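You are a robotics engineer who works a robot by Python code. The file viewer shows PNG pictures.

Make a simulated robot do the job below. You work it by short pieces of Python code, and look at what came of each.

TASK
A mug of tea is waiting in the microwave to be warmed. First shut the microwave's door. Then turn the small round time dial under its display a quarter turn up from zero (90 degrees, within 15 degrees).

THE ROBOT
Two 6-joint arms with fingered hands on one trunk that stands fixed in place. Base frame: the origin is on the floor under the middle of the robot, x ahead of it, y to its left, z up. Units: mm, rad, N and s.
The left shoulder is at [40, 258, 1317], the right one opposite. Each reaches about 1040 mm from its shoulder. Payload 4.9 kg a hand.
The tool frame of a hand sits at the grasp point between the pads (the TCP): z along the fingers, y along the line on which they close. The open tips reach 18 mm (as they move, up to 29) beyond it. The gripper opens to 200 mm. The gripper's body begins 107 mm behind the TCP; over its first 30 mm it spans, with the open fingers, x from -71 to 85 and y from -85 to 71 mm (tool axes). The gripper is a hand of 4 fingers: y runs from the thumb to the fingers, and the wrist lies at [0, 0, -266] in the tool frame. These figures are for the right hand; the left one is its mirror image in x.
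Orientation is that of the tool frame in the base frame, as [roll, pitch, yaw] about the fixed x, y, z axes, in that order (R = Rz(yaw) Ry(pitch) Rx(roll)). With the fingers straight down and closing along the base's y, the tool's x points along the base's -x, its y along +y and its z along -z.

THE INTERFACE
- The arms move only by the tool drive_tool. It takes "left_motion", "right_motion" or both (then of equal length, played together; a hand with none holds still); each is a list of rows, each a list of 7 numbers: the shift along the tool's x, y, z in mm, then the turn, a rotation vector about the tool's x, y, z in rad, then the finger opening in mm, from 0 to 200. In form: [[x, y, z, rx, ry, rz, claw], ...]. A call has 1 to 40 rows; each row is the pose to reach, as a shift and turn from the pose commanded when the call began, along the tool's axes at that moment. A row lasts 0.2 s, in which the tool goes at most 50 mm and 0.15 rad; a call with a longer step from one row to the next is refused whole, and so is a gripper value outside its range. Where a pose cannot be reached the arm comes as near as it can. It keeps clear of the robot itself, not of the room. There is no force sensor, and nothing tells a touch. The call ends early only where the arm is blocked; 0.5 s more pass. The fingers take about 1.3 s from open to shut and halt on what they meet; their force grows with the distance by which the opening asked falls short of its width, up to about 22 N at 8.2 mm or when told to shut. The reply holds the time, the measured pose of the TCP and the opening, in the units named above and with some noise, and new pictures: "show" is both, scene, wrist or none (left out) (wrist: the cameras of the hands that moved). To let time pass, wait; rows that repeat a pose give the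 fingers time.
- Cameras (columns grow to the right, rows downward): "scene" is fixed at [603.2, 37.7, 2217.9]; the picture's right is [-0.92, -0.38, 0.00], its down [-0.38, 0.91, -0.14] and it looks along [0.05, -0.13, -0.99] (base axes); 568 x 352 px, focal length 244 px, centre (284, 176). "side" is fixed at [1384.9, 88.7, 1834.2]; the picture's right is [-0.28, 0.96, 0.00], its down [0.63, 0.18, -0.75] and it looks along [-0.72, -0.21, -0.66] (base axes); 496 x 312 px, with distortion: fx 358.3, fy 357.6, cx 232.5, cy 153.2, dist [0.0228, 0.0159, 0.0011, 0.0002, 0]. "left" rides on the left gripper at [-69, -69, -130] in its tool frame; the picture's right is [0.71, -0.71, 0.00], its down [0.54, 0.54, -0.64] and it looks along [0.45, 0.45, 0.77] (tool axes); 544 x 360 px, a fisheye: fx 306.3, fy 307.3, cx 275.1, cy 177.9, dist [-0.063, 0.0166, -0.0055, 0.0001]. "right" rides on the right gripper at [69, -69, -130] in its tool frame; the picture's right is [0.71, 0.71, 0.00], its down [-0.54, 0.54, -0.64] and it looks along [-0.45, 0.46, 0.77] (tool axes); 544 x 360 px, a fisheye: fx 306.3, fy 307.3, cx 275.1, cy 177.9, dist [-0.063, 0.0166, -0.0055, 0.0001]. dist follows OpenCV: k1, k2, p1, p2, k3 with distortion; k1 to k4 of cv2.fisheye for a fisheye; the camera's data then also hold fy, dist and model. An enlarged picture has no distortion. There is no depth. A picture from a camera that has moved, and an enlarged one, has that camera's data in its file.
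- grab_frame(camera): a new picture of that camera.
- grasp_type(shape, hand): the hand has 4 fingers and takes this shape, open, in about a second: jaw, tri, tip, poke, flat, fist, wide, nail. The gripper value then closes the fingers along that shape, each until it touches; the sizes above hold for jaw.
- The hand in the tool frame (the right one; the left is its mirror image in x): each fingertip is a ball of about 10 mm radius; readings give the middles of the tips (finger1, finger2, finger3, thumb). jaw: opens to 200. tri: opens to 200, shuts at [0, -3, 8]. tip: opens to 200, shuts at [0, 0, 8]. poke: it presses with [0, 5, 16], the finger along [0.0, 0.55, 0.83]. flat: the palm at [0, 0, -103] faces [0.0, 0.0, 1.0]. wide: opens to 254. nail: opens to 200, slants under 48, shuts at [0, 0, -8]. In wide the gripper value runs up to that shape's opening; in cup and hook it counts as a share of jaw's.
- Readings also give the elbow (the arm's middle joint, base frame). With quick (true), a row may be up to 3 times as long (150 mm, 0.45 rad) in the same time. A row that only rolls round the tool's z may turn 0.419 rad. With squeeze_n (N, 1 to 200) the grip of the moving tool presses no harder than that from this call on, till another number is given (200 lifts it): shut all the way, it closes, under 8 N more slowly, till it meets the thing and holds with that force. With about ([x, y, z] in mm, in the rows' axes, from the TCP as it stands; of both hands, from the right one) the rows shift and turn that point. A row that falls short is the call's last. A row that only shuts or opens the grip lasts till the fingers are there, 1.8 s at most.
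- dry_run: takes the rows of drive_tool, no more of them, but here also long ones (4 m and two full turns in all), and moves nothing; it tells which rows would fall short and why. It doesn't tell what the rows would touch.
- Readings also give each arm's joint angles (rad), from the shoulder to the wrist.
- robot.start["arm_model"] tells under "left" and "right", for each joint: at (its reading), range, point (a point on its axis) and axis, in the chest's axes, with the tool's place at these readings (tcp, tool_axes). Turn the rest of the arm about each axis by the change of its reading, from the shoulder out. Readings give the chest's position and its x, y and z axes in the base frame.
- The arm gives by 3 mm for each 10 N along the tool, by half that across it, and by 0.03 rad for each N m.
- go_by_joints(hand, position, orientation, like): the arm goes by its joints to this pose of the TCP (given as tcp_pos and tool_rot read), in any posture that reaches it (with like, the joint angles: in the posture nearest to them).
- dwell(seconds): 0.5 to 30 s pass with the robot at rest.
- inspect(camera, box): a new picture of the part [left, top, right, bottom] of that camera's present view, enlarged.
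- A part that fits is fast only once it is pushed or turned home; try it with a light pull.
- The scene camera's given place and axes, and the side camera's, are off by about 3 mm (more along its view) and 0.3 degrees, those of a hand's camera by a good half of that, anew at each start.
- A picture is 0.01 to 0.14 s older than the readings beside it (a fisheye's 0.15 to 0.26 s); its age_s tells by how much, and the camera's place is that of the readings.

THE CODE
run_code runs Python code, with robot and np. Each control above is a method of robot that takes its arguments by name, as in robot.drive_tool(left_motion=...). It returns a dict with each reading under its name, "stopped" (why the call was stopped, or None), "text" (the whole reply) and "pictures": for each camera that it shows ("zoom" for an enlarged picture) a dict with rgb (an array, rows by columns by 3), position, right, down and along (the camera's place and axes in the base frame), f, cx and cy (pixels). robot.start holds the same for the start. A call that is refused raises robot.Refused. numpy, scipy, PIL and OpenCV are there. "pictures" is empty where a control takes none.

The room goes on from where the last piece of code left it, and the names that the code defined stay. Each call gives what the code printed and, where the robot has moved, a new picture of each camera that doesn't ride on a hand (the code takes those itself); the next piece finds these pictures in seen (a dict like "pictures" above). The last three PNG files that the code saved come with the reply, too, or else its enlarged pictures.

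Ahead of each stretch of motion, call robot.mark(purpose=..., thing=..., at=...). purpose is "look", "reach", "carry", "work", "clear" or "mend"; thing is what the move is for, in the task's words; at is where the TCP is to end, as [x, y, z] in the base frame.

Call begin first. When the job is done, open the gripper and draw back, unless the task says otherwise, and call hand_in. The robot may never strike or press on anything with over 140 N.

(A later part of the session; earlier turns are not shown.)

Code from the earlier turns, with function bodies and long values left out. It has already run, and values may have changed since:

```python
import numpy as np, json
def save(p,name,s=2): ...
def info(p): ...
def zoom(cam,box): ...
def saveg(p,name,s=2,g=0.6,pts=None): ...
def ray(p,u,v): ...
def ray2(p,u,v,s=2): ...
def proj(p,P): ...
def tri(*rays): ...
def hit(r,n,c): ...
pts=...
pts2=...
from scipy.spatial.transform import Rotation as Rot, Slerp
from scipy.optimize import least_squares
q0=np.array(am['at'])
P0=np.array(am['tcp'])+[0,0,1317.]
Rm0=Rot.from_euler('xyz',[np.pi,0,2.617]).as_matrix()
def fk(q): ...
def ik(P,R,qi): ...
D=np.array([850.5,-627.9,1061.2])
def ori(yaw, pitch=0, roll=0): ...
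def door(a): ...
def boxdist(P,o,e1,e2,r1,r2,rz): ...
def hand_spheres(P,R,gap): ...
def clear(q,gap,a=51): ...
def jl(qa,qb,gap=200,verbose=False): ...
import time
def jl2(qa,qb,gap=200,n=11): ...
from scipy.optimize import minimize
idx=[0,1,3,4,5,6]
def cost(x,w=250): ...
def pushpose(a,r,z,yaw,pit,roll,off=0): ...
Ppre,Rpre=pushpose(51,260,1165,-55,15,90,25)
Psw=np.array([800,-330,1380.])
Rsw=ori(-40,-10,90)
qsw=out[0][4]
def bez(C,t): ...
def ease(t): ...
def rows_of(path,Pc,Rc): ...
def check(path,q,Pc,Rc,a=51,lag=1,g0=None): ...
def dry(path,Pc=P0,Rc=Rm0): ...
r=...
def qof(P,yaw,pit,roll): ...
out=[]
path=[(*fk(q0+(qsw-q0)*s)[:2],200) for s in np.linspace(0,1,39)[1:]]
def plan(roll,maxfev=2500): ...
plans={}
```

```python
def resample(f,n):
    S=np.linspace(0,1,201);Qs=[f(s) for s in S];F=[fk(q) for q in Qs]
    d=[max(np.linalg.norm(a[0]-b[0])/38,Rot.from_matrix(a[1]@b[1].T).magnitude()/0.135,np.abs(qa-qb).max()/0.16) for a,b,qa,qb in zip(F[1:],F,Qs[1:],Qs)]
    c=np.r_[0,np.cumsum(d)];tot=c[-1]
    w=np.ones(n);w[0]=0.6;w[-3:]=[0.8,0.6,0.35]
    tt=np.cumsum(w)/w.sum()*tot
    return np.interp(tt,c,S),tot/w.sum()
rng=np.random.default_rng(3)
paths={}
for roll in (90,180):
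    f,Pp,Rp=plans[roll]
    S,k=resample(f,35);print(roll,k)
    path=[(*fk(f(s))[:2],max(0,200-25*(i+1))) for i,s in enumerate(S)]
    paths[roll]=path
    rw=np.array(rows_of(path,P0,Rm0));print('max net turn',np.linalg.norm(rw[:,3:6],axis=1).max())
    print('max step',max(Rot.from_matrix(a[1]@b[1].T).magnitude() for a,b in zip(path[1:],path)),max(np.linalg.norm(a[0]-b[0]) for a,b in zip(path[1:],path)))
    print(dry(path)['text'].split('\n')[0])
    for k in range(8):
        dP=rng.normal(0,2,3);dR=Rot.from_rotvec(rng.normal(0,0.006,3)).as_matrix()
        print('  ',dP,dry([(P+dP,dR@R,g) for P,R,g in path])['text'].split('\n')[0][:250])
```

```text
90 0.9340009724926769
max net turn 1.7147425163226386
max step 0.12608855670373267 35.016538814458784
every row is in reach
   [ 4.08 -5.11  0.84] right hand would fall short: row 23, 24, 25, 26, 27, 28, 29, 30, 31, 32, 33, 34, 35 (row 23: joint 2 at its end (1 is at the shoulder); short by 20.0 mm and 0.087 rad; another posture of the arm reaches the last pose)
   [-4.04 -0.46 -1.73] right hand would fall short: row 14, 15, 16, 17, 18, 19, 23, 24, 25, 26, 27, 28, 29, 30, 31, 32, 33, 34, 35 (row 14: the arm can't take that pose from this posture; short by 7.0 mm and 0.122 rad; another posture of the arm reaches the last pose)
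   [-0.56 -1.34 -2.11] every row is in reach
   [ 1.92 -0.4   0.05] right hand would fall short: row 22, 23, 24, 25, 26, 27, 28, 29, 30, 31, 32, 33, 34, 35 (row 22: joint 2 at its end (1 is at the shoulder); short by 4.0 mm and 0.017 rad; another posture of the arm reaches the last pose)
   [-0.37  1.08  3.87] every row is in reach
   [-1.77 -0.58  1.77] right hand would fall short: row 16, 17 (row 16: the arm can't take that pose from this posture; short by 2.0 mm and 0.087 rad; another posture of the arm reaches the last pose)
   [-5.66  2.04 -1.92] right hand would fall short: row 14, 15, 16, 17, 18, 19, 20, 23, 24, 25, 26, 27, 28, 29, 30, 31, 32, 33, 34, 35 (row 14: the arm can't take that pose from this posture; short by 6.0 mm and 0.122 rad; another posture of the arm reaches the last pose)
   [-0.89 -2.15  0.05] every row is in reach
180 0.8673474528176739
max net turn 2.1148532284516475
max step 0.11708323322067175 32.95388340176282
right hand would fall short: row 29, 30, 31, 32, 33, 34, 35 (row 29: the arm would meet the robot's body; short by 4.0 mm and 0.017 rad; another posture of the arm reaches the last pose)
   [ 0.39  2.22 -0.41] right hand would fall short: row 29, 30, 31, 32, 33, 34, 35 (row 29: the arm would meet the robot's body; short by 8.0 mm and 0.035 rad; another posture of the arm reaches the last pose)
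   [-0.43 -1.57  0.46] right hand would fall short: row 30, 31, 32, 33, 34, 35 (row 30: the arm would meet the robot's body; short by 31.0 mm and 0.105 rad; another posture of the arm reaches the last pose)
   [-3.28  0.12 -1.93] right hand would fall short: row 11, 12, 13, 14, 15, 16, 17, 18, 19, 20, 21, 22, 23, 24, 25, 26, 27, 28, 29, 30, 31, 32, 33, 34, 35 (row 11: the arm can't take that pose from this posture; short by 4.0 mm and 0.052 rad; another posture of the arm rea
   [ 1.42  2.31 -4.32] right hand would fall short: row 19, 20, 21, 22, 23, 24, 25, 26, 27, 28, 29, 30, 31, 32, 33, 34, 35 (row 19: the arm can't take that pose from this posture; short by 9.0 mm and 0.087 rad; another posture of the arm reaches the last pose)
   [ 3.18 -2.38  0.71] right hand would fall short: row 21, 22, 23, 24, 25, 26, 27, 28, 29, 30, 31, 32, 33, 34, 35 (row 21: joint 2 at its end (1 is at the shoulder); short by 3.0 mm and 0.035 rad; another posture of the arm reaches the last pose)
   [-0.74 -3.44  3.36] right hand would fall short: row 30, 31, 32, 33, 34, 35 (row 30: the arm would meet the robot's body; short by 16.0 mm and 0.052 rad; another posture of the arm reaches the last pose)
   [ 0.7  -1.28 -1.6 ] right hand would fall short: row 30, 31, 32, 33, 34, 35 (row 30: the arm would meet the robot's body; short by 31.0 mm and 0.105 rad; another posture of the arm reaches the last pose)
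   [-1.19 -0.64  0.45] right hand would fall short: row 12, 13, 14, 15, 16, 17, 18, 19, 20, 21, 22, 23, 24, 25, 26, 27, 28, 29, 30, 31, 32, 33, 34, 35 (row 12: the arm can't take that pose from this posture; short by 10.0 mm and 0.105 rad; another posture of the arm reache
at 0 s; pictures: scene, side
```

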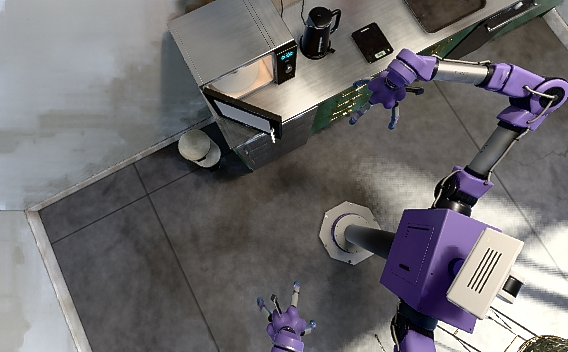

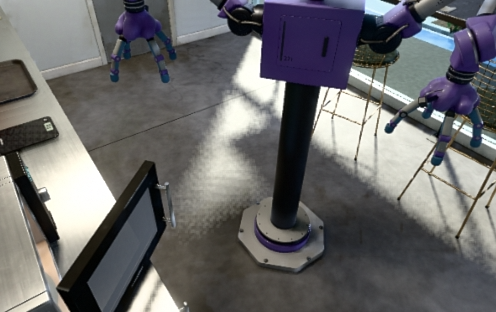

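```python
Ppre,Rpre=pushpose(51,260,1165,-55,15,90,25)
def cost(x,w=200):
    q=np.zeros(7);q[idx]=x
    P,R,js=fk(q)
    dev,zmin,L,A=jl2(q0,q,n=7)
    L2=np.linalg.norm(P-Ppre);A2=Rot.from_matrix(R@Rpre.T).magnitude()
    c=min(min(clear(q0+(q-q0)*s,200).values()) for s in (0.4,0.55,0.7,0.85,1))
    pen=max(0,85-c)+max(0,dev-140)+max(0,min(P[2],P0[2])-25-zmin)+1000*(max(0,q[1]-0.95)+max(0,0.15-q[1])+max(0,q[5]+0.6)+max(0,q[3]-2.3))
    return L+L2+w*(A+A2)+10*pen
cands=[]
for x0 in ([0.15,0.88,2.3,0.21,-0.88,-0.5],[0.45,0.4,2.0,0.0,-0.8,-0.8]):
    s=minimize(cost,x0,method='Nelder-Mead',options=dict(maxfev=1500,initial_simplex=np.array([x0]+[np.array(x0)+0.15*e for e in np.eye(6)])))
    q=np.zeros(7);q[idx]=s.x;P,R,js=fk(q);cands.append(q)
    print(int(s.fun),q,P,R[:,2],np.array(jl2(q0,q)),np.linalg.norm(P-Ppre),Rot.from_matrix(R@Rpre.T).magnitude())
    print(jl(q0,q,verbose=True))
```

```text
1696 [ 0.19  0.95  0.    2.19  0.43 -0.73 -0.97] [ 690.32 -370.09 1315.63] [0.99 0.09 0.08] [ 140.   1257.64  547.57    3.35] 267.860347688052 1.1408989828293303
0.0 [ 428.9 -488.3 1280.8] [ 0.  0. -1.] [  36.9 -563.  1534.6] {'door': 291, 'handle': 328, 'mw': 365, 'panel': 340, 'counter': 377, 'kettle': 367}
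0.05 [ 449.59 -460.89 1266.32] [ 0.07  0.12 -0.99] [  39.78 -575.7  1515.63] {'door': 265, 'handle': 308, 'mw': 361, 'panel': 336, 'counter': 370, 'kettle': 380}
0.1 [ 469.74 -430.86 1257.64] [ 0.15  0.25 -0.96] [  42.84 -587.19 1495.93] {'door': 219, 'handle': 262, 'mw': 374, 'panel': 348, 'counter': 354, 'kettle': 408}
0.15 [ 489.07 -399.75 1255.2 ] [ 0.21  0.37 -0.9 ] [  46.07 -597.42 1475.59] {'door': 189, 'handle': 232, 'mw': 392, 'panel': 367, 'counter': 338, 'kettle': 404}
0.2 [ 507.43 -369.16 1259.06] [ 0.28  0.49 -0.83] [  49.46 -606.36 1454.66] {'door': 180, 'handle': 223, 'mw': 385, 'panel': 359, 'counter': 334, 'kettle': 408}
0.25 [ 524.74 -340.71 1268.81] [ 0.34  0.59 -0.73] [  52.99 -613.97 1433.25] {'door': 190, 'handle': 233, 'mw': 381, 'panel': 355, 'counter': 341, 'kettle': 421}
0.3 [ 541.03 -315.86 1283.66] [ 0.4   0.68 -0.61] [  56.67 -620.22 1411.42] {'door': 162, 'handle': 202, 'mw': 380, 'panel': 354, 'counter': 357, 'kettle': 435}
0.35 [ 556.38 -295.82 1302.46] [ 0.46  0.75 -0.48] [  60.46 -625.09 1389.26] {'door': 141, 'handle': 185, 'mw': 381, 'panel': 356, 'counter': 380, 'kettle': 431}
0.4 [ 570.91 -281.46 1323.75] [ 0.51  0.79 -0.35] [  64.37 -628.56 1366.87] {'door': 141, 'handle': 187, 'mw': 383, 'panel': 361, 'counter': 405, 'kettle': 429}
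0.45 [ 584.78 -273.25 1345.93] [ 0.56  0.8  -0.21] [  68.36 -630.62 1344.31] {'door': 155, 'handle': 203, 'mw': 385, 'panel': 367, 'counter': 407, 'kettle': 428}
0.5 [ 598.13 -271.21 1367.31] [ 0.61  0.79 -0.08] [  72.44 -631.26 1321.69] {'door': 178, 'handle': 210, 'mw': 388, 'panel': 366, 'counter': 410, 'kettle': 426}
0.55 [ 611.07 -274.94 1386.25] [0.66 0.75 0.04] [  76.59 -630.48 1299.08] {'door': 162, 'handle': 197, 'mw': 384, 'panel': 360, 'counter': 414, 'kettle': 423}
0.6 [ 623.64 -283.61 1401.29] [0.71 0.69 0.14] [  80.78 -628.27 1276.57] {'door': 150, 'handle': 190, 'mw': 377, 'panel': 353, 'counter': 416, 'kettle': 418}
0.65 [ 635.81 -296.1  1411.22] [0.75 0.62 0.23] [  85.   -624.65 1254.26] {'door': 142, 'handle': 185, 'mw': 370, 'panel': 345, 'counter': 416, 'kettle': 410}
0.7 [ 647.47 -311.   1415.19] [0.8  0.53 0.28] [  89.24 -619.64 1232.21] {'door': 134, 'handle': 180, 'mw': 362, 'panel': 338, 'counter': 413, 'kettle': 401}
0.75 [ 658.4  -326.79 1412.75] [0.84 0.44 0.31] [  93.47 -613.25 1210.53] {'door': 126, 'handle': 174, 'mw': 355, 'panel': 331, 'counter': 407, 'kettle': 392}
0.8 [ 668.33 -341.92 1403.84] [0.89 0.35 0.31] [  97.69 -605.5  1189.29] {'door': 115, 'handle': 165, 'mw': 339, 'panel': 324, 'counter': 399, 'kettle': 384}
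0.85 [ 676.88 -354.93 1388.81] [0.92 0.26 0.28] [ 101.87 -596.42 1168.57] {'door': 103, 'handle': 155, 'mw': 318, 'panel': 301, 'counter': 380, 'kettle': 377}
0.9 [ 683.67 -364.56 1368.4 ] [0.95 0.19 0.23] [ 105.99 -586.06 1148.45] {'door': 92, 'handle': 145, 'mw': 302, 'panel': 281, 'counter': 357, 'kettle': 374}
0.95 [ 688.28 -369.83 1343.6 ] [0.98 0.13 0.17] [ 110.05 -574.45 1129.01] {'door': 85, 'handle': 136, 'mw': 292, 'panel': 269, 'counter': 331, 'kettle': 372}
1.0 [ 690.32 -370.09 1315.63] [0.99 0.09 0.08] [ 114.01 -561.62 1110.32] {'door': 85, 'handle': 130, 'mw': 290, 'panel': 265, 'counter': 304, 'kettle': 362}
{'dev': 140, 'clear': 85, 'zmin': 1255, 'L': 551}
1710 [ 0.31  0.53  0.    1.96 -0.02 -0.61 -0.84] [ 756.46 -422.97 1298.64] [ 0.96 -0.14  0.24] [ 140.91 1257.88  555.92    3.45] 245.41333208902017 1.1679945419359945
0.0 [ 428.9 -488.3 1280.8] [ 0.  0. -1.] [  36.9 -563.  1534.6] {'door': 291, 'handle': 328, 'mw': 365, 'panel': 340, 'counter': 377, 'kettle': 367}
0.05 [ 453.54 -467.48 1266.53] [ 0.09  0.12 -0.99] [  39.77 -579.79 1508.94] {'door': 268, 'handle': 311, 'mw': 354, 'panel': 329, 'counter': 368, 'kettle': 372}
0.1 [ 478.13 -443.9  1257.88] [ 0.17  0.25 -0.95] [  43.26 -594.36 1482.05] {'door': 222, 'handle': 266, 'mw': 358, 'panel': 332, 'counter': 347, 'kettle': 391}
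0.15 [ 502.23 -419.   1255.29] [ 0.25  0.37 -0.89] [  47.34 -606.62 1454.13] {'door': 188, 'handle': 234, 'mw': 368, 'panel': 343, 'counter': 328, 'kettle': 383}
0.2 [ 525.47 -394.32 1258.82] [ 0.33  0.49 -0.81] [  52.02 -616.48 1425.38] {'door': 173, 'handle': 220, 'mw': 357, 'panel': 331, 'counter': 320, 'kettle': 378}
0.25 [ 547.58 -371.4  1268.08] [ 0.4   0.59 -0.7 ] [  57.25 -623.87 1396.  ] {'door': 177, 'handle': 224, 'mw': 346, 'panel': 320, 'counter': 324, 'kettle': 383}
0.3 [ 568.37 -351.64 1282.31] [ 0.47  0.67 -0.58] [  63.03 -628.74 1366.21] {'door': 158, 'handle': 201, 'mw': 337, 'panel': 311, 'counter': 338, 'kettle': 394}
0.35 [ 587.74 -336.22 1300.38] [ 0.53  0.73 -0.43] [  69.31 -631.05 1336.22] {'door': 133, 'handle': 182, 'mw': 331, 'panel': 306, 'counter': 361, 'kettle': 389}
0.4 [ 605.69 -325.99 1320.9 ] [ 0.58  0.76 -0.29] [  76.05 -630.8  1306.25] {'door': 130, 'handle': 182, 'mw': 328, 'panel': 305, 'counter': 374, 'kettle': 382}
0.45 [ 622.31 -321.43 1342.27] [ 0.63  0.77 -0.14] [  83.2  -627.99 1276.5 ] {'door': 145, 'handle': 188, 'mw': 328, 'panel': 307, 'counter': 374, 'kettle': 376}
0.5 [ 637.75 -322.59 1362.85] [0.67 0.74 0.01] [  90.71 -622.62 1247.18] {'door': 132, 'handle': 169, 'mw': 329, 'panel': 311, 'counter': 376, 'kettle': 370}
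0.55 [ 652.2 -329.1 1381. ] [0.71 0.69 0.14] [  98.52 -614.75 1218.51] {'door': 117, 'handle': 159, 'mw': 326, 'panel': 301, 'counter': 377, 'kettle': 364}
0.6 [ 665.87 -340.16 1395.25] [0.74 0.62 0.26] [ 106.56 -604.42 1190.68] {'door': 111, 'handle': 158, 'mw': 316, 'panel': 291, 'counter': 377, 'kettle': 357}
0.65 [ 678.95 -354.65 1404.38] [0.77 0.52 0.35] [ 114.77 -591.7  1163.89] {'door': 111, 'handle': 160, 'mw': 305, 'panel': 281, 'counter': 375, 'kettle': 348}
0.7 [ 691.58 -371.12 1407.46] [0.81 0.42 0.42] [ 123.06 -576.69 1138.33] {'door': 114, 'handle': 165, 'mw': 295, 'panel': 271, 'counter': 369, 'kettle': 338}
0.75 [ 703.86 -387.99 1404.  ] [0.83 0.3  0.46] [ 131.38 -559.48 1114.17] {'door': 116, 'handle': 167, 'mw': 287, 'panel': 262, 'counter': 360, 'kettle': 328}
0.8 [ 715.78 -403.57 1393.88] [0.86 0.19 0.47] [ 139.63 -540.2  1091.58] {'door': 115, 'handle': 167, 'mw': 265, 'panel': 253, 'counter': 347, 'kettle': 321}
0.85 [ 727.25 -416.21 1377.42] [0.89 0.08 0.45] [ 147.73 -518.98 1070.71] {'door': 111, 'handle': 162, 'mw': 241, 'panel': 227, 'counter': 331, 'kettle': 316}
0.9 [ 738.05 -424.44 1355.32] [ 0.92 -0.01  0.4 ] [ 155.61 -495.96 1051.7 ] {'door': 104, 'handle': 153, 'mw': 222, 'panel': 206, 'counter': 315, 'kettle': 307}
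0.95 [ 747.91 -427.   1328.63] [ 0.94 -0.09  0.33] [ 163.18 -471.3  1034.69] {'door': 94, 'handle': 139, 'mw': 210, 'panel': 193, 'counter': 298, 'kettle': 291}
1.0 [ 756.46 -422.97 1298.64] [ 0.96 -0.14  0.24] [ 170.35 -445.17 1019.78] {'door': 85, 'handle': 124, 'mw': 209, 'panel': 190, 'counter': 276, 'kettle': 282}
{'dev': 142, 'clear': 85, 'zmin': 1255, 'L': 559}
at 0 s; pictures: none, as the robot has not moved
```

```python
for q in cands:
    P,R,_=fk(q)
    robot.mark(purpose='reach',thing="microwave's door",at=[float(v) for v in Ppre])
    try:
        r=robot.go_by_joints(hand='right',position=P.tolist(),orientation=Rot.from_matrix(R).as_euler('xyz').tolist(),like=q.tolist())
        Pc,Rc=P.copy(),R.copy(); print(q,P,Rot.from_matrix(R).as_euler('xyz')); print(r['text']); break
    except robot.Refused as e: print('refused',e)
```

```text
[ 0.19  0.95  0.    2.19  0.43 -0.73 -0.97] [ 690.32 -370.09 1315.63] [-1.33  1.21 -1.26]
clock: 5.6
left_tcp_pos: [443.3, 405.5, 1200.6]
left_tool_rot: [-3.141, -0.001, -3.141]
left_finger_gap: 199.7
left_shape: jaw
left_fingertips: [[-109.6, 0.1, 7.6], [0.1, 109.9, 8.6], [109.9, 0.3, 7.5], [0.0, -109.3, 8.3]]
left_joint angles: [-0.024, 2.395, 0.0, 2.054, -1.223, 1.421, -1.63]
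left_elbow: [80.7, 512.6, 1589.1]
right_tcp_pos: [690.3, -370.6, 1316.1]
right_tool_rot: [-1.326, 1.212, -1.247]
right_finger_gap: 200.1
right_shape: jaw
right_fingertips: [[108.8, -0.2, 8.9], [-0.3, 109.5, 8.5], [-109.0, -0.3, 8.1], [0.1, -110.1, 8.3]]
right_joint angles: [-0.312, 2.183, 0.0, 2.194, -0.253, -0.99, 0.904]
right_elbow: [133.4, -563.7, 1510.5]
chest position: [-0.2, 0.2, 1317.4]
chest axes: [[1.0, 0.0, 0.0], [0.0, 1.0, 0.0002], [0.0, -0.0002, 1.0]]
at 6 s; pictures: scene, side
```

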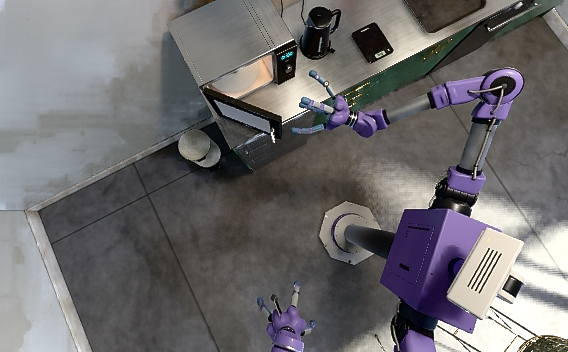

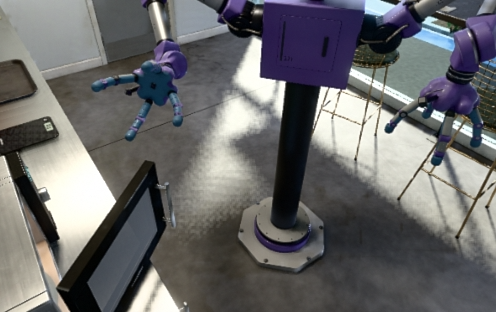

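```python
q1,e=ik(Pc,Rc,np.array(r['right_joint angles'])); print(q1,e)
print(jl2(q0,q1))
def wr(qa,qb):
    W=np.array([fk(qa+(qb-qa)*s)[2][5] for s in np.linspace(0,1,21)]);a,b=W[0],W[-1];d=(b-a)/np.linalg.norm(b-a)
    t=np.clip((W-a)@d,0,np.linalg.norm(b-a)); return np.linalg.norm(W-a-t[:,None]*d,axis=1).max(), min(a[2],b[2])-W[:,2].min()
print(wr(q0,q1),wr(q0,cands[0]),wr(q0,qsw))
def cost(x,w=200):
    q=np.zeros(7);q[idx]=x
    P,R,js=fk(q)
    dev,zmin,L,A=jl2(q1,q,n=7)
    L2=np.linalg.norm(P-Ppre);A2=Rot.from_matrix(R@Rpre.T).magnitude()
    c=min(min(clear(q1+(q-q1)*s,200).values()) for s in (0.2,0.4,0.55,0.7,0.85,1))
    pen=max(0,70-c)+max(0,dev-140)+max(0,min(P[2],Pc[2])-25-zmin)+1000*(max(0,q[1]-0.5)+max(0,0.1-q[1])+max(0,q[5]+0.6)+max(0,q[3]-2.3))
    return L+L2+w*(A+A2)+10*pen
c2=[]
for x0 in ([0.3,0.45,2.1,0.21,-0.88,-0.8],[0.45,0.3,2.0,-0.3,-0.8,-0.3]):
    s=minimize(cost,x0,method='Nelder-Mead',options=dict(maxfev=1200,initial_simplex=np.array([x0]+[np.array(x0)+0.15*e for e in np.eye(6)])))
    q=np.zeros(7);q[idx]=s.x;P,R,js=fk(q);c2.append(q)
    print(int(s.fun),q,P,R[:,2],np.array(jl2(q1,q)),np.linalg.norm(P-Ppre),Rot.from_matrix(R@Rpre.T).magnitude(),wr(q1,q))
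print(jl(q1,c2[0],verbose=True))
R1=robot.grab_frame(camera='right')['pictures']['right']; saveg(R1,'a.png',g=0.8,pts=[D,pts['handle top'][0],pts['door top free outer'][0],pts['door top hinge outer'][0],pts2['panel top left front'][0],pts2['panel top right front'][0]])
```

```text
[-0.31  2.19  0.    2.19 -0.24 -1.    0.91] 4.0886583714459943e-13
(np.float64(85.90031689714618), np.float64(1234.3375640797412), np.float64(393.37559820295377), 2.2560440099102)
(np.float64(23.327545477176802), np.float64(0.0)) (np.float64(49.17645165050248), np.float64(0.0)) (np.float64(205.7816343342804), np.float64(52.815050000246174))
691 [-0.    0.5   0.    2.25 -0.24 -0.74 -0.97] [ 659.3  -375.9  1235.28] [ 0.97 -0.17  0.19] [  65.35 1232.37  177.98    0.31] 261.16723460714604 0.9545263245554063 (np.float64(54.26882658597609), np.float64(0.0))
710 [-0.01  0.32  0.    2.25 -0.25 -0.71 -1.18] [ 659.23 -358.31 1216.43] [ 0.97 -0.2   0.17] [  79.37 1211.69  212.59    0.34] 249.38848580575754 0.9104595038587621 (np.float64(64.73606867543147), np.float64(1.2706069721450604))
0.0 [ 690.32 -370.09 1315.63] [0.99 0.09 0.08] [ 138.35 -561.48 1513.5 ] {'door': 85, 'handle': 130, 'mw': 290, 'panel': 265, 'counter': 304, 'kettle': 362}
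0.05 [ 686.79 -384.06 1312.58] [0.99 0.06 0.09] [ 127.51 -578.76 1489.76] {'door': 98, 'handle': 142, 'mw': 283, 'panel': 257, 'counter': 299, 'kettle': 351}
0.1 [ 683.21 -396.54 1308.56] [0.99 0.04 0.1 ] [ 117.05 -593.74 1464.42] {'door': 101, 'handle': 144, 'mw': 277, 'panel': 251, 'counter': 295, 'kettle': 341}
0.15 [ 679.65 -407.46 1303.72] [0.99 0.02 0.11] [ 107.09 -606.32 1437.68] {'door': 97, 'handle': 141, 'mw': 272, 'panel': 246, 'counter': 289, 'kettle': 331}
0.2 [ 676.2 -416.8 1298.2] [ 0.99 -0.01  0.11] [  97.74 -616.41 1409.74] {'door': 94, 'handle': 137, 'mw': 268, 'panel': 242, 'counter': 284, 'kettle': 324}
0.25 [ 672.92 -424.53 1292.15] [ 0.99 -0.03  0.12] [  89.1  -623.94 1380.83] {'door': 90, 'handle': 133, 'mw': 266, 'panel': 240, 'counter': 278, 'kettle': 317}
0.3 [ 669.87 -430.64 1285.75] [ 0.99 -0.04  0.12] [  81.26 -628.85 1351.16] {'door': 87, 'handle': 130, 'mw': 264, 'panel': 238, 'counter': 271, 'kettle': 311}
0.35 [ 667.1  -435.16 1279.14] [ 0.99 -0.06  0.13] [  74.29 -631.1  1320.97] {'door': 84, 'handle': 127, 'mw': 263, 'panel': 237, 'counter': 265, 'kettle': 307}
0.4 [ 664.63 -438.09 1272.47] [ 0.99 -0.08  0.13] [  68.26 -630.69 1290.51] {'door': 82, 'handle': 124, 'mw': 263, 'panel': 237, 'counter': 258, 'kettle': 304}
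0.45 [ 662.5  -439.49 1265.9 ] [ 0.99 -0.09  0.13] [  63.21 -627.61 1260.01] {'door': 80, 'handle': 121, 'mw': 264, 'panel': 238, 'counter': 252, 'kettle': 302}
0.5 [ 660.72 -439.41 1259.57] [ 0.99 -0.1   0.14] [  59.17 -621.89 1229.73] {'door': 78, 'handle': 117, 'mw': 265, 'panel': 239, 'counter': 246, 'kettle': 302}
0.55 [ 659.3  -437.9  1253.63] [ 0.98 -0.11  0.14] [  56.17 -613.56 1199.9 ] {'door': 76, 'handle': 114, 'mw': 267, 'panel': 241, 'counter': 241, 'kettle': 302}
0.6 [ 658.23 -435.05 1248.2 ] [ 0.98 -0.12  0.14] [  54.2  -602.69 1170.77] {'door': 75, 'handle': 110, 'mw': 270, 'panel': 244, 'counter': 237, 'kettle': 304}
0.65 [ 657.49 -430.95 1243.4 ] [ 0.98 -0.13  0.15] [  53.26 -589.35 1142.58] {'door': 74, 'handle': 107, 'mw': 272, 'panel': 246, 'counter': 233, 'kettle': 307}
0.7 [ 657.08 -425.68 1239.35] [ 0.98 -0.14  0.15] [  53.31 -573.64 1115.56] {'door': 73, 'handle': 104, 'mw': 276, 'panel': 250, 'counter': 230, 'kettle': 311}
0.75 [ 656.96 -419.36 1236.14] [ 0.98 -0.15  0.16] [  54.32 -555.68 1089.92] {'door': 72, 'handle': 100, 'mw': 280, 'panel': 254, 'counter': 228, 'kettle': 316}
0.8 [ 657.09 -412.08 1233.87] [ 0.98 -0.15  0.16] [  56.24 -535.58 1065.87] {'door': 71, 'handle': 98, 'mw': 284, 'panel': 258, 'counter': 227, 'kettle': 323}
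0.85 [ 657.44 -403.98 1232.59] [ 0.97 -0.16  0.17] [  59.   -513.5  1043.63] {'door': 70, 'handle': 96, 'mw': 288, 'panel': 262, 'counter': 227, 'kettle': 330}
0.9 [ 657.95 -395.17 1232.37] [ 0.97 -0.16  0.17] [  62.53 -489.59 1023.35] {'door': 69, 'handle': 95, 'mw': 293, 'panel': 267, 'counter': 229, 'kettle': 338}
0.95 [ 658.59 -385.77 1233.26] [ 0.97 -0.17  0.18] [  66.73 -464.03 1005.23] {'door': 69, 'handle': 94, 'mw': 298, 'panel': 272, 'counter': 232, 'kettle': 346}
1.0 [ 659.3  -375.9  1235.28] [ 0.97 -0.17  0.19] [  71.5  -436.99  989.39] {'door': 70, 'handle': 93, 'mw': 303, 'panel': 277, 'counter': 235, 'kettle': 356}
{'dev': 65, 'clear': 69, 'zmin': 1232, 'L': 178}
at 6 s; pictures: a.png
```

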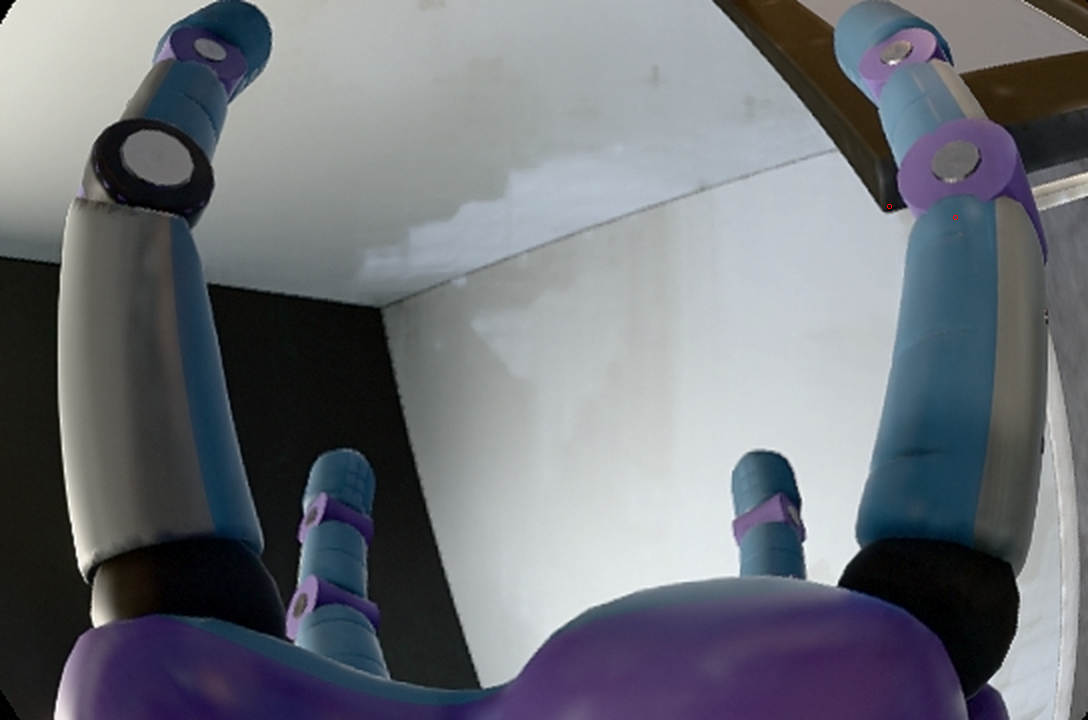

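```python
qe,e=ik(Ppre,Rpre,np.array([1,-0.32,0,0.84,-0.93,-1.53,-0.73]))
def plan2(qa,qe,wq=60):
    ss=np.linspace(0,1,15);Pa,Ra,_=fk(qa)
    def Q(x,s):
        a=np.zeros(7);b=np.zeros(7);a[idx]=x[:6];b[idx]=x[6:]
        return bez([qa,a,b,qe],s)
    def res(x):
        o=[];Pl,Rl,ql=Pa,Ra,qa
        for s in ss[1:]:
            q=Q(x,s);P,R,_=fk(q)
            o+=list(P-Pl)+list(170*Rot.from_matrix(R@Rl.T).as_rotvec())+list(wq*(q-ql))
            c=min(clear(q,200 if s<0.1 else 0).values()); need=60 if s<0.8 else 24+36*(1-s)/0.2
            o+=[6*max(0,need-c),3000*max(0,-0.33-q[1]),1500*max(0,(-0.12-0.9*(q[0]-0.7))-q[1]) if q[0]<0.9 else 0,1000*max(0,q[5]+0.55),1000*max(0,q[3]-2.35)]
            Pl,Rl,ql=P,R,q
        return np.array(o)
    x0=np.r_[(qa+(qe-qa)/3)[idx],(qa+(qe-qa)*2/3)[idx]]; x0[2]+=0.4;x0[8]+=0.6
    s=least_squares(res,x0,max_nfev=30)
    return (lambda t:Q(s.x,t))
f2=plan2(q1,qe)
for s in np.linspace(0,1,15):
    P,R,js=fk(f2(s)); print(round(s,2),P,R[:,2],f2(s),js[3],int(min(clear(f2(s),0).values())))
for n in (20,26):
    S,k=resample(f2,n)
    path=[(*fk(f2(s))[:2],max(0,200-25*(i+1))) for i,s in enumerate(S)]
    print(n,k,dry(path,Pc,Rc)['text'].split('\n')[0][:200])
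    for k in range(10):
        dP=rng.normal(0,1.5,3);dR=Rot.from_rotvec(rng.normal(0,0.004,3)).as_matrix()
        print('  ',dP,dry([(P+dP,dR@R,g) for P,R,g in path],Pc,Rc)['text'].split('\n')[0][-150:])
```

```text
0.0 [ 690.32 -370.09 1315.63] [0.99 0.09 0.08] [-0.31  2.19  0.    2.19 -0.24 -1.    0.91] [ 138.35 -561.48 1513.5 ] 129
0.07 [ 674.79 -406.53 1290.2 ] [1.   0.   0.04] [-0.23  1.89  0.    2.23 -0.13 -0.9   0.52] [  98.4  -612.7  1422.71] 132
0.14 [ 664.8  -417.87 1280.88] [ 1.   -0.04  0.04] [-0.14  1.59  0.    2.25 -0.02 -0.87  0.16] [  73.55 -631.17 1320.62] 138
0.21 [ 662.28 -418.67 1285.3 ] [ 0.99 -0.08  0.06] [-0.03  1.31  0.    2.27  0.07 -0.88 -0.17] [  69.69 -618.6  1219.64] 143
0.29 [ 666.52 -416.16 1296.63] [ 0.99 -0.13  0.09] [ 0.08  1.04  0.    2.26  0.14 -0.93 -0.47] [  87.3  -580.13 1131.57] 146
0.36 [ 677.21 -411.49 1308.4 ] [ 0.98 -0.18  0.1 ] [ 0.19  0.79  0.    2.25  0.19 -1.01 -0.72] [ 122.   -523.07 1065.22] 146
0.43 [ 694.49 -402.7  1316.53] [ 0.97 -0.22  0.07] [ 0.31  0.56  0.    2.21  0.22 -1.12 -0.93] [ 166.44 -455.47 1024.8 ] 140
0.5 [ 718.07 -387.29 1319.26] [ 0.97 -0.25  0.01] [ 0.42  0.35  0.    2.15  0.21 -1.23 -1.1 ] [ 212.7  -384.92 1009.73] 126
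0.57 [ 746.42 -363.98 1316.  ] [ 0.96 -0.27 -0.07] [ 0.53  0.16  0.    2.06  0.18 -1.34 -1.22] [ 254.33 -317.65 1015.61] 105
0.64 [ 776.72 -333.84 1306.46] [ 0.94 -0.29 -0.18] [ 0.63  0.    0.    1.95  0.11 -1.45 -1.28] [ 287.59 -258.19 1035.89] 86
0.71 [ 805.52 -300.87 1290.21] [ 0.9  -0.32 -0.3 ] [ 0.73 -0.13  0.    1.8  -0.   -1.53 -1.29] [ 311.58 -209.39 1063.64] 71
0.79 [ 830.02 -271.65 1267.17] [ 0.83 -0.38 -0.41] [ 0.82 -0.23  0.    1.62 -0.16 -1.6  -1.25] [ 327.73 -172.74 1092.84] 60
0.86 [ 849.33 -253.39 1238.34] [ 0.73 -0.5  -0.46] [ 0.89 -0.3   0.    1.4  -0.36 -1.62 -1.14] [ 338.67 -148.89 1119.03] 49
0.93 [ 865.39 -250.39 1205.2 ] [ 0.62 -0.66 -0.42] [ 0.95 -0.33  0.    1.14 -0.62 -1.6  -0.97] [ 347.23 -138.18 1139.36] 37
1.0 [ 882.78 -260.46 1165.  ] [ 0.55 -0.79 -0.26] [ 1.   -0.32  0.    0.84 -0.93 -1.53 -0.73] [ 355.45 -141.12 1152.3 ] 25
20 1.2329430792050853 every row is in reach
   [-0.01  1.82  1.14] 6, 17, 18, 19, 20 (row 10: joint 2 at its end (1 is at the shoulder); short by 7.0 mm and 0.017 rad; another posture of the arm reaches the last pose)
   [-0.37  1.23 -1.19] 6, 17, 18, 19, 20 (row 10: joint 2 at its end (1 is at the shoulder); short by 6.0 mm and 0.017 rad; another posture of the arm reaches the last pose)
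   [0.34 3.83 2.25] 6, 17, 18, 19, 20 (row 10: joint 2 at its end (1 is at the shoulder); short by 9.0 mm and 0.017 rad; another posture of the arm reaches the last pose)
   [-0.91  0.8  -3.42] 6, 17, 18, 19, 20 (row 10: joint 2 at its end (1 is at the shoulder); short by 7.0 mm and 0.017 rad; another posture of the arm reaches the last pose)
   [-1.47 -1.2   0.06] ort: row 4, 5 (row 4: the arm can't take that pose from this posture; short by 4.0 mm and 0.017 rad; another posture of the arm reaches the last pose)
   [1.15 0.23 2.64] 6, 17, 18, 19, 20 (row 10: joint 2 at its end (1 is at the shoulder); short by 7.0 mm and 0.017 rad; another posture of the arm reaches the last pose)
   [-0.29 -1.22  2.26] every row is in reach
   [ 0.73 -1.05 -1.4 ] 6, 17, 18, 19, 20 (row 10: joint 2 at its end (1 is at the shoulder); short by 5.0 mm and 0.017 rad; another posture of the arm reaches the last pose)
   [-0.83 -1.76 -2.  ] every row is in reach
   [0.5  0.17 0.21] 6, 17, 18, 19, 20 (row 10: joint 2 at its end (1 is at the shoulder); short by 6.0 mm and 0.017 rad; another posture of the arm reaches the last pose)
26 0.9291378030149208 every row is in reach
   [-1.17 -0.71 -1.23] every row is in reach
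   [-0.23  1.22  0.97] every row is in reach
   [-0.72  0.2   1.26] every row is in reach
   [ 2.41 -0.42 -0.21] , 23, 24, 25, 26 (row 14: joint 2 at its end (1 is at the shoulder); short by 22.0 mm and 0.052 rad; another posture of the arm reaches the last pose)
   [ 1.53  3.26 -0.04] 2, 23, 24, 25, 26 (row 13: joint 2 at its end (1 is at the shoulder); short by 5.0 mm and 0.017 rad; another posture of the arm reaches the last pose)
   [-0.88  0.57 -0.03] every row is in reach
   [-0.97 -1.44 -1.07] ort: row 5, 6 (row 5: the arm can't take that pose from this posture; short by 4.0 mm and 0.017 rad; another posture of the arm reaches the last pose)
   [0.25 0.94 2.45] 2, 23, 24, 25, 26 (row 13: joint 2 at its end (1 is at the shoulder); short by 4.0 mm and 0.017 rad; another posture of the arm reaches the last pose)
   [-2.41  1.14 -2.63]  short: row 6 (row 6: the arm can't take that pose from this posture; short by 4.0 mm and 0.017 rad; another posture of the arm reaches the last pose)
   [-0.1  -1.23  0.54] every row is in reach
at 6 s; pictures: scene, side
```

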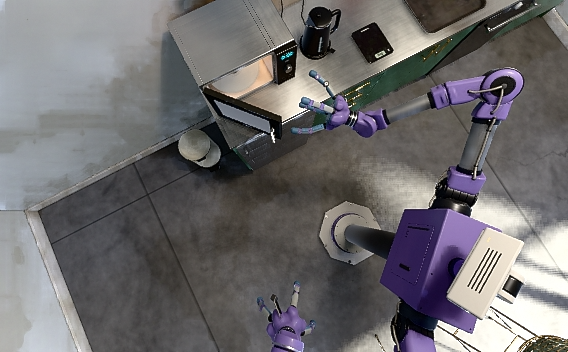

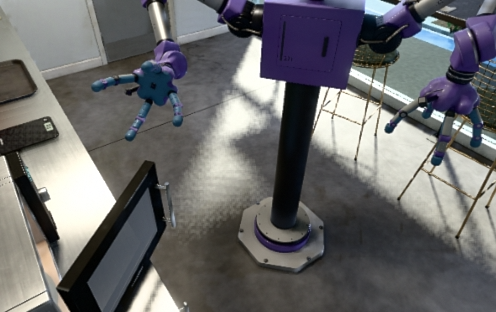

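```python
c3=[]
for P,yaw,pit in [((730,-370,1335),-18,-3),((750,-350,1350),-20,-5),((720,-385,1325),-15,0),((700,-370,1310),-15,-3),((770,-340,1360),-22,-5)]:
  for roll in (90,110):
    q,e=ik(np.array(P,float),ori(yaw,pit,roll),f2(0.5)); 
    print(P,yaw,pit,roll,q,round(e,1),jl(q1,q),np.array(jl2(q1,q)),np.array(wr(q1,q)))
```

```text
(730, -370, 1335) -18 -3 90 [ 0.47  0.15  0.    2.11  0.03 -1.19 -1.74] 0.0 {'dev': 164, 'clear': 48, 'zmin': 1312, 'L': 369} [ 164.74 1312.48  367.93    1.03] [42.31 20.06]
(730, -370, 1335) -18 -3 110 [ 0.47  0.15  0.    2.11  0.03 -1.19 -1.4 ] 0.0 {'dev': 164, 'clear': 72, 'zmin': 1312, 'L': 369} [ 164.73 1312.48  367.92    0.89] [42.31 20.06]
(750, -350, 1350) -20 -5 90 [ 0.53  0.01  0.    2.04 -0.13 -1.11 -1.82] 0.0 {'dev': 174, 'clear': 54, 'zmin': 1315, 'L': 417} [ 174.39 1315.63  415.29    1.07] [49.95 27.59]
(750, -350, 1350) -20 -5 110 [ 0.53  0.01  0.    2.04 -0.13 -1.11 -1.47] 0.0 {'dev': 174, 'clear': 80, 'zmin': 1315, 'L': 417} [ 174.38 1315.63  415.28    0.93] [49.95 27.59]
(720, -385, 1325) -15 0 90 [ 0.45  0.32  0.    2.14  0.22 -1.27 -1.65] 0.0 {'dev': 156, 'clear': 44, 'zmin': 1309, 'L': 350} [ 156.62 1309.74  349.18    1.03] [38.43  7.4 ]
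(720, -385, 1325) -15 0 110 [ 0.45  0.32  0.    2.14  0.22 -1.27 -1.3 ] 0.0 {'dev': 156, 'clear': 69, 'zmin': 1309, 'L': 350} [ 156.62 1309.74  349.17    0.9 ] [38.43  7.4 ]
(700, -370, 1310) -15 -3 90 [ 0.35  0.27  0.    2.21  0.11 -1.17 -1.67] 0.0 {'dev': 134, 'clear': 42, 'zmin': 1293, 'L': 298} [ 134.94 1293.91  296.89    0.88] [36.95 29.7 ]
(700, -370, 1310) -15 -3 110 [ 0.35  0.27  0.    2.21  0.11 -1.17 -1.33] 0.0 {'dev': 134, 'clear': 61, 'zmin': 1293, 'L': 298} [ 134.94 1293.91  296.88    0.73] [36.95 29.7 ]
(770, -340, 1360) -22 -5 90 [ 0.59 -0.07  0.    1.96 -0.23 -1.09 -1.83] 0.0 {'dev': 192, 'clear': 61, 'zmin': 1315, 'L': 473} [ 192.16 1315.63  471.39    1.16] [59.01 28.65]
(770, -340, 1360) -22 -5 110 [ 0.59 -0.07  0.    1.96 -0.23 -1.09 -1.48] 0.0 {'dev': 192, 'clear': 78, 'zmin': 1315, 'L': 473} [ 192.16 1315.63  471.38    1.03] [59.01 28.66]
at 6 s; pictures: none, as the robot has not moved
```

```python
best=None
for qq in ([0.12,0.4,0,2.25,-0.2,-0.8,-1.05],[0.2,0.4,0,2.25,-0.15,-0.85,-1.05],[0.1,0.4,0,2.28,-0.25,-0.75,-1.0],[0.2,0.35,0,2.22,-0.25,-0.8,-1.05]):
    q=np.array(qq,float);P,R,_=fk(q);j=jl(q1,q);print(q,P,R[:,2],j,np.array(jl2(q1,q)),np.array(wr(q1,q)),Rot.from_matrix(R@Rpre.T).magnitude())
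    if j['clear']>=70 and best is None: best=q
print(best)
if best is not None:
    P,R,_=fk(best)
    robot.mark(purpose='reach',thing="microwave's door",at=[float(v) for v in Ppre])
    try:
        r=robot.go_by_joints(hand='right',position=P.tolist(),orientation=Rot.from_matrix(R).as_euler('xyz').tolist(),like=best.tolist())
        Pc,Rc=P.copy(),R.copy(); print(P,Rot.from_matrix(R).as_euler('xyz')); print(r['text'])
    except robot.Refused as e: print('refused',e)
```

```text
[ 0.12  0.4   0.    2.25 -0.2  -0.8  -1.05] [ 667.78 -374.35 1288.86] [ 0.94 -0.22  0.24] {'dev': 74, 'clear': 72, 'zmin': 1275, 'L': 176} [  74.17 1275.78  176.23    0.37] [56.02  6.14] 0.9696907952781567
[ 0.2   0.4   0.    2.25 -0.15 -0.85 -1.05] [ 671.23 -376.97 1326.98] [ 0.93 -0.23  0.27] {'dev': 79, 'clear': 85, 'zmin': 1304, 'L': 178} [  79.51 1304.56  177.43    0.4 ] [48.54 12.94] 0.9950111864049559
[ 0.1   0.4   0.    2.28 -0.25 -0.75 -1.  ] [ 655.51 -364.25 1303.6 ] [ 0.94 -0.2   0.29] {'dev': 71, 'clear': 85, 'zmin': 1281, 'L': 161} [  71.16 1281.48  160.68    0.38] [55.48  6.97] 1.035127669565399
[ 0.2   0.35  0.    2.22 -0.25 -0.8  -1.05] [ 675.9  -381.35 1323.32] [ 0.92 -0.26  0.3 ] {'dev': 77, 'clear': 85, 'zmin': 1303, 'L': 179} [  77.87 1303.34  178.53    0.43] [53.51 11.6 ] 0.9899420160957525
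[ 0.12  0.4   0.    2.25 -0.2  -0.8  -1.05]
refused it found no way there; nothing moved
at 6 s; pictures: scene, side
```

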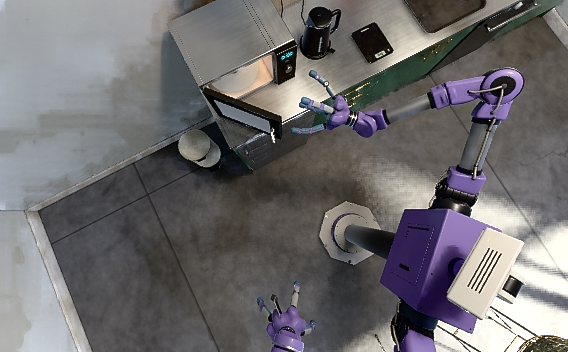

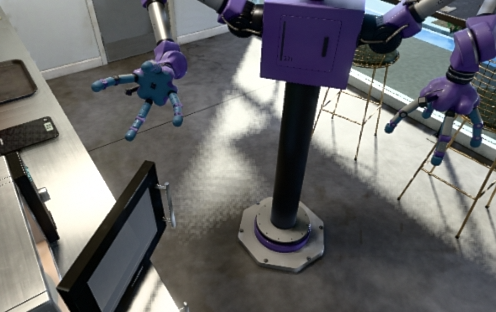

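```python
L_=[[0.2,0.4,0,2.25,-0.15,-0.85,-1.05],[0.3,0.45,0,2.2,-0.15,-0.85,-0.9],[0.4,0.35,0,2.1,-0.2,-0.9,-0.9],[0.3,0.5,0,2.3,0.1,-1.0,-0.7],[0.55,0.1,0,1.95,-0.3,-0.95,-1.0],[0.1,0.4,0,2.28,-0.25,-0.75,-1.0]]
done=False
for qq in L_:
    q=np.array(qq,float);P,R,_=fk(q);j=jl(q1,q);print(q,P,R[:,2],j)
    if j['clear']<75: continue
    for like in (q.tolist(),None):
        kw=dict(hand='right',position=P.tolist(),orientation=Rot.from_matrix(R).as_euler('xyz').tolist())
        if like: kw['like']=like
        try:
            r=robot.go_by_joints(**kw); Pc,Rc=P.copy(),R.copy(); print(r['text']); done=True; break
        except robot.Refused as e: print('  refused',e)
    if done: break
```

```text
[ 0.2   0.4   0.    2.25 -0.15 -0.85 -1.05] [ 671.23 -376.97 1326.98] [ 0.93 -0.23  0.27] {'dev': 79, 'clear': 85, 'zmin': 1304, 'L': 178}
  refused it found no way there; nothing moved
  refused it found no way there; nothing moved
[ 0.3   0.45  0.    2.2  -0.15 -0.85 -0.9 ] [ 683.   -395.5  1373.28] [ 0.91 -0.25  0.33] {'dev': 80, 'clear': 85, 'zmin': 1315, 'L': 186}
  refused it found no way there; nothing moved
  refused it found no way there; nothing moved
[ 0.4   0.35  0.    2.1  -0.2  -0.9  -0.9 ] [ 711.97 -417.31 1375.84] [ 0.89 -0.34  0.3 ] {'dev': 97, 'clear': 85, 'zmin': 1315, 'L': 248}
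  refused it found no way there; nothing moved
  refused it found no way there; nothing moved
[ 0.3  0.5  0.   2.3  0.1 -1.  -0.7] [ 663.45 -365.93 1375.83] [ 0.95 -0.17  0.25] {'dev': 90, 'clear': 85, 'zmin': 1315, 'L': 197}
  refused it found no way there; nothing moved
  refused it found no way there; nothing moved
[ 0.55  0.1   0.    1.95 -0.3  -0.95 -1.  ] [ 762.14 -392.92 1372.83] [ 0.89 -0.41  0.21] {'dev': 176, 'clear': 85, 'zmin': 1315, 'L': 395}
  refused it found no way there; nothing moved
  refused it found no way there; nothing moved
[ 0.1   0.4   0.    2.28 -0.25 -0.75 -1.  ] [ 655.51 -364.25 1303.6 ] [ 0.94 -0.2   0.29] {'dev': 71, 'clear': 85, 'zmin': 1281, 'L': 161}
  refused it found no way there; nothing moved
  refused it found no way there; nothing moved
at 6 s; pictures: scene, side
```

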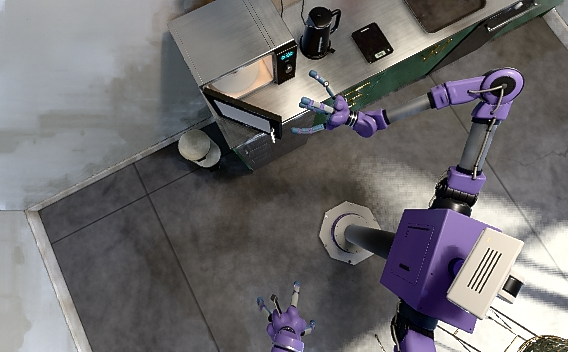

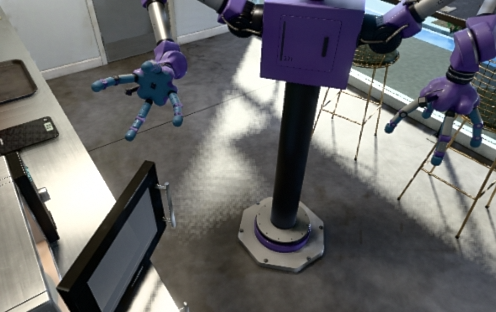

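```python
Ppre,Rpre=pushpose(51,260,1165,-55,15,180,25)
qe,e=ik(Ppre,Rpre,np.array([1,-0.32,0,0.84,-0.93,-1.53,0.84])); print(qe,e)
# joint path by knots, parameterised by q2 for the first part
from scipy.interpolate import CubicSpline
ks=np.linspace(0,1,7)
def mk(x):
    K=np.zeros((7,7));K[0]=q1;K[-1]=qe;K[1:-1][:,idx]=x.reshape(5,6); return CubicSpline(ks,K,bc_type='natural')
ss=np.linspace(0,1,19)
def res(x):
    Q=mk(x);o=[];Pl,Rl,ql=Pc,Rc,q1
    for s in ss[1:]:
        q=Q(s);P,R,_=fk(q);dq=q-ql
        o+=list(P-Pl)+list(170*Rot.from_matrix(R@Rl.T).as_rotvec())+list(60*dq)
        wc=np.exp(-(((q[1]+ql[1])/2-1.5)/0.35)**2)
        o+=list(600*wc*dq[4:])+[600*wc*dq[0]]
        c=min(clear(q,200 if s<0.1 else (100 if s<0.25 else 0)).values()); need=65 if s<0.75 else 24+41*(1-s)/0.25
        o+=[6*max(0,need-c),3000*max(0,-0.33-q[1]),1500*max(0,(-0.10-0.9*(q[0]-0.7))-q[1]),1000*max(0,q[5]+0.6),1000*max(0,q[3]-2.35)]
        Pl,Rl,ql=P,R,q
    return np.array(o)
x0=np.array([f2(s) for s in ks[1:-1]]);x0[:,6]=np.linspace(0.7,0.3,5);x0=x0[:,idx].ravel()
t0=time.time();s=least_squares(res,x0,max_nfev=15);f3=mk(s.x);print(time.time()-t0)
for s in np.linspace(0,1,21):
    P,R,js=fk(f3(s)); print(round(s,2),P,R[:,2],f3(s),js[3],int(min(clear(f3(s),0).values())))
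print(jl2(q1,qe))
```

```text
[ 1.   -0.32  0.    0.84 -0.93 -1.53  0.84] 8.510127007903983e-13
8.382175207138062
0.0 [ 690.32 -370.09 1315.63] [0.99 0.09 0.08] [-0.31  2.19  0.    2.19 -0.24 -1.    0.91] [ 138.35 -561.48 1513.5 ] 129
0.05 [ 681.01 -382.67 1316.72] [1.   0.05 0.07] [-0.25  2.07  0.    2.22 -0.18 -0.94  0.8 ] [ 116.25 -585.53 1482.23] 138
0.1 [ 672.07 -387.27 1315.62] [1.   0.04 0.06] [-0.19  1.94  0.    2.25 -0.13 -0.89  0.7 ] [  98.26 -605.8  1443.64] 144
0.15 [ 664.14 -387.06 1312.07] [1.   0.04 0.06] [-0.15  1.8   0.    2.27 -0.09 -0.86  0.64] [  84.81 -621.62 1395.54] 145
0.2 [ 657.57 -386.44 1304.89] [1.   0.03 0.08] [-0.12  1.63  0.    2.29 -0.08 -0.84  0.61] [  75.25 -630.54 1336.18] 144
0.25 [ 652.76 -389.12 1295.21] [0.99 0.   0.11] [-0.1   1.45  0.    2.3  -0.09 -0.84  0.61] [  68.09 -628.32 1267.26] 141
0.3 [ 650.66 -395.65 1285.04] [ 0.99 -0.04  0.14] [-0.07  1.24  0.    2.3  -0.1  -0.85  0.59] [  64.14 -610.9  1193.41] 139
0.35 [ 653.24 -402.14 1276.09] [ 0.98 -0.11  0.15] [-0.02  1.02  0.    2.29 -0.08 -0.86  0.5 ] [  67.95 -575.81 1120.52] 135
0.4 [ 662.82 -402.82 1270.89] [ 0.98 -0.16  0.14] [ 0.05  0.79  0.    2.27 -0.03 -0.89  0.35] [  85.22 -523.78 1056.82] 126
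0.45 [ 679.77 -396.44 1270.71] [ 0.97 -0.21  0.11] [ 0.14  0.57  0.    2.23  0.03 -0.94  0.17] [ 116.86 -460.73 1011.45] 111
0.5 [ 702.49 -385.72 1274.53] [ 0.97 -0.24  0.06] [ 0.25  0.38  0.    2.18  0.07 -1.04  0.02] [ 158.84 -395.94  989.59] 95
0.55 [ 727.35 -375.7  1278.98] [ 0.96 -0.29 -0.02] [ 0.38  0.22  0.    2.12  0.08 -1.18 -0.05] [ 204.7  -338.13  990.21] 81
0.6 [ 751.48 -365.78 1281.7 ] [ 0.93 -0.33 -0.12] [ 0.5   0.08  0.    2.03  0.05 -1.34 -0.06] [ 248.18 -289.09 1007.13] 72
0.65 [ 773.96 -354.06 1282.18] [ 0.89 -0.39 -0.23] [ 0.62 -0.03  0.    1.91 -0.02 -1.48 -0.01] [ 284.77 -247.4  1033.63] 69
0.7 [ 796.46 -337.29 1280.1 ] [ 0.83 -0.45 -0.32] [ 0.73 -0.13  0.    1.77 -0.14 -1.56  0.06] [ 311.83 -210.95 1063.6 ] 66
0.75 [ 818.58 -314.81 1275.81] [ 0.77 -0.52 -0.37] [ 0.82 -0.21  0.    1.61 -0.3  -1.6   0.16] [ 329.52 -180.08 1092.47] 63
0.8 [ 838.34 -290.46 1268.65] [ 0.71 -0.59 -0.38] [ 0.89 -0.28  0.    1.44 -0.46 -1.59  0.27] [ 340.   -156.69 1116.91] 57
0.85 [ 854.64 -270.45 1255.11] [ 0.66 -0.66 -0.36] [ 0.94 -0.32  0.    1.27 -0.61 -1.58  0.4 ] [ 345.96 -142.4  1134.44] 50
0.9 [ 867.26 -259.75 1232.05] [ 0.62 -0.71 -0.33] [ 0.97 -0.33  0.    1.12 -0.73 -1.56  0.54] [ 349.77 -136.98 1144.68] 39
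0.95 [ 876.64 -257.59 1200.79] [ 0.58 -0.76 -0.3 ] [ 0.99 -0.33  0.    0.98 -0.83 -1.55  0.69] [ 352.77 -137.55 1149.77] 29
1.0 [ 882.78 -260.46 1165.  ] [ 0.55 -0.79 -0.26] [ 1.   -0.32  0.    0.84 -0.93 -1.53  0.84] [ 355.46 -141.12 1152.3 ] 25
(np.float64(465.9448819919943), np.float64(1117.6468401120374), np.float64(1327.9878112073113), 2.331661066695564)
at 6 s; pictures: none, as the robot has not moved
```

```python
def build(n,h,dP=np.zeros(3),dR=np.eye(3)):
    S,k=resample(f3,n);path=[]
    for i,s in enumerate(S):
        q=f3(s);P,R,js=fk(q)
        w=np.exp(-((q[1]-np.pi/2)/0.35)**2)
        path.append((P+np.array([0,-1.,0])*h*w+dP,dR@R,max(0,200-25*(i+1))))
    return path,k,S
def ok(path):
    t=dry(path,Pc,Rc)['text'].split('\n')[0]
    return '.' if t.startswith('every') else ('J' if 'joint 2' in t else ('B' if 'body' in t else 's'))
hs=np.arange(-3,6.1,0.75);print(hs)
for n in (22,24,26,28,32):
    print(n,round(build(n,0)[1],2),''.join(ok(build(n,h)[0]) for h in hs))
```

```text
[-3.   -2.25 -1.5  -0.75  0.    0.75  1.5   2.25  3.    3.75  4.5   5.25  6.  ]
22 1.06 JJJ.....sssss
24 0.97 JJJJ...ssssss
26 0.89 JJJ....ssssss
28 0.82 JJJ.....sssss
32 0.71 JJJ....ssssss
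at 6 s; pictures: scene, side
```

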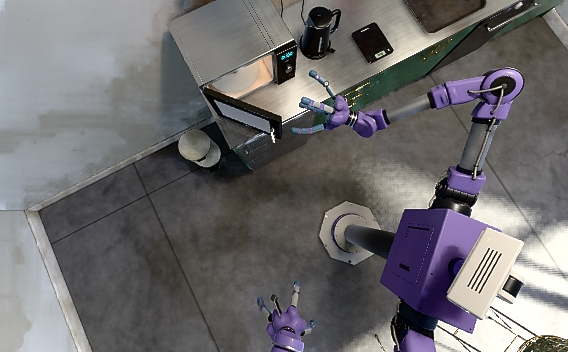

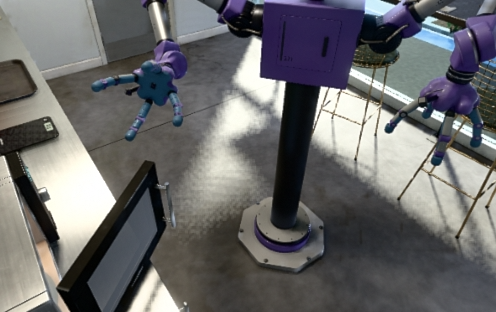

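```python
def drive(path,show='none',**kw):
    global Pc,Rc,last
    r=robot.drive_tool(right_motion=rows_of(path,Pc,Rc),show=show,**kw); last=r
    Pc,Rc=path[-1][0].copy(),path[-1][1].copy()
    Pm=np.array(r['right_tcp_pos']);Rm=Rot.from_euler('xyz',r['right_tool_rot']).as_matrix()
    print('stopped',r['stopped'],'t',r['clock'],'tcp',Pm,'err',Pm-Pc,'rot err(tool)',np.round(Rot.from_matrix(Rc.T@Rm).as_rotvec(),3).tolist(),'gap',r['right_finger_gap'],'q',r['right_joint angles'],r['right_fingertips'])
    return r
path,k,S=build(26,0.8)
print(ok(path))
robot.mark(purpose='reach',thing="microwave's door",at=[float(v) for v in Ppre])
r=drive(path,show='wrist'); print(r['text'])
saveg(r['pictures']['right'],'a.png',g=0.8)
saveg(zoom('side',[40,110,240,312]),'b.png',g=0.8)
saveg(zoom('scene',[190,50,350,190]),'c.png',g=0.8)
```

```text
.
stopped None t 11.3 tcp [ 881.2 -261.  1164.3] err [-1.58 -0.54 -0.7 ] rot err(tool) [0.001, 0.001, -0.001] gap 0.1 q [0.991, -0.319, 0.0, 0.848, -0.925, -1.531, 0.836] [[10.0, 0.5, 9.6], [-0.4, 10.7, 11.5], [-10.0, -0.7, 9.9], [-0.3, -12.3, 8.5]]
clock: 11.3
left_tcp_pos: [443.2, 405.7, 1200.6]
left_tool_rot: [-3.141, -0.001, -3.141]
left_finger_gap: 199.7
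left_shape: jaw
left_fingertips: [[-109.6, 0.1, 7.6], [0.1, 109.9, 8.6], [109.9, 0.3, 7.5], [0.0, -109.3, 8.3]]
left_joint angles: [-0.024, 2.395, 0.0, 2.054, -1.222, 1.419, -1.63]
left_elbow: [80.7, 512.6, 1589.1]
right_tcp_pos: [881.2, -261.0, 1164.3]
right_tool_rot: [1.935, 0.752, 0.866]
right_finger_gap: 0.1
right_shape: jaw
right_fingertips: [[10.0, 0.5, 9.6], [-0.4, 10.7, 11.5], [-10.0, -0.7, 9.9], [-0.3, -12.3, 8.5]]
right_joint angles: [0.991, -0.319, 0.0, 0.848, -0.925, -1.531, 0.836]
right_elbow: [353.4, -143.3, 1151.2]
right joints allow a turn about the tool's z of: [2.094, -3.84]
chest position: [-0.4, 0.5, 1317.4]
chest axes: [[1.0, 0.0, 0.0001], [0.0, 1.0, 0.0], [-0.0001, 0.0, 1.0]]
at 11 s; pictures: scene, side, a.png, b.png, c.png
```

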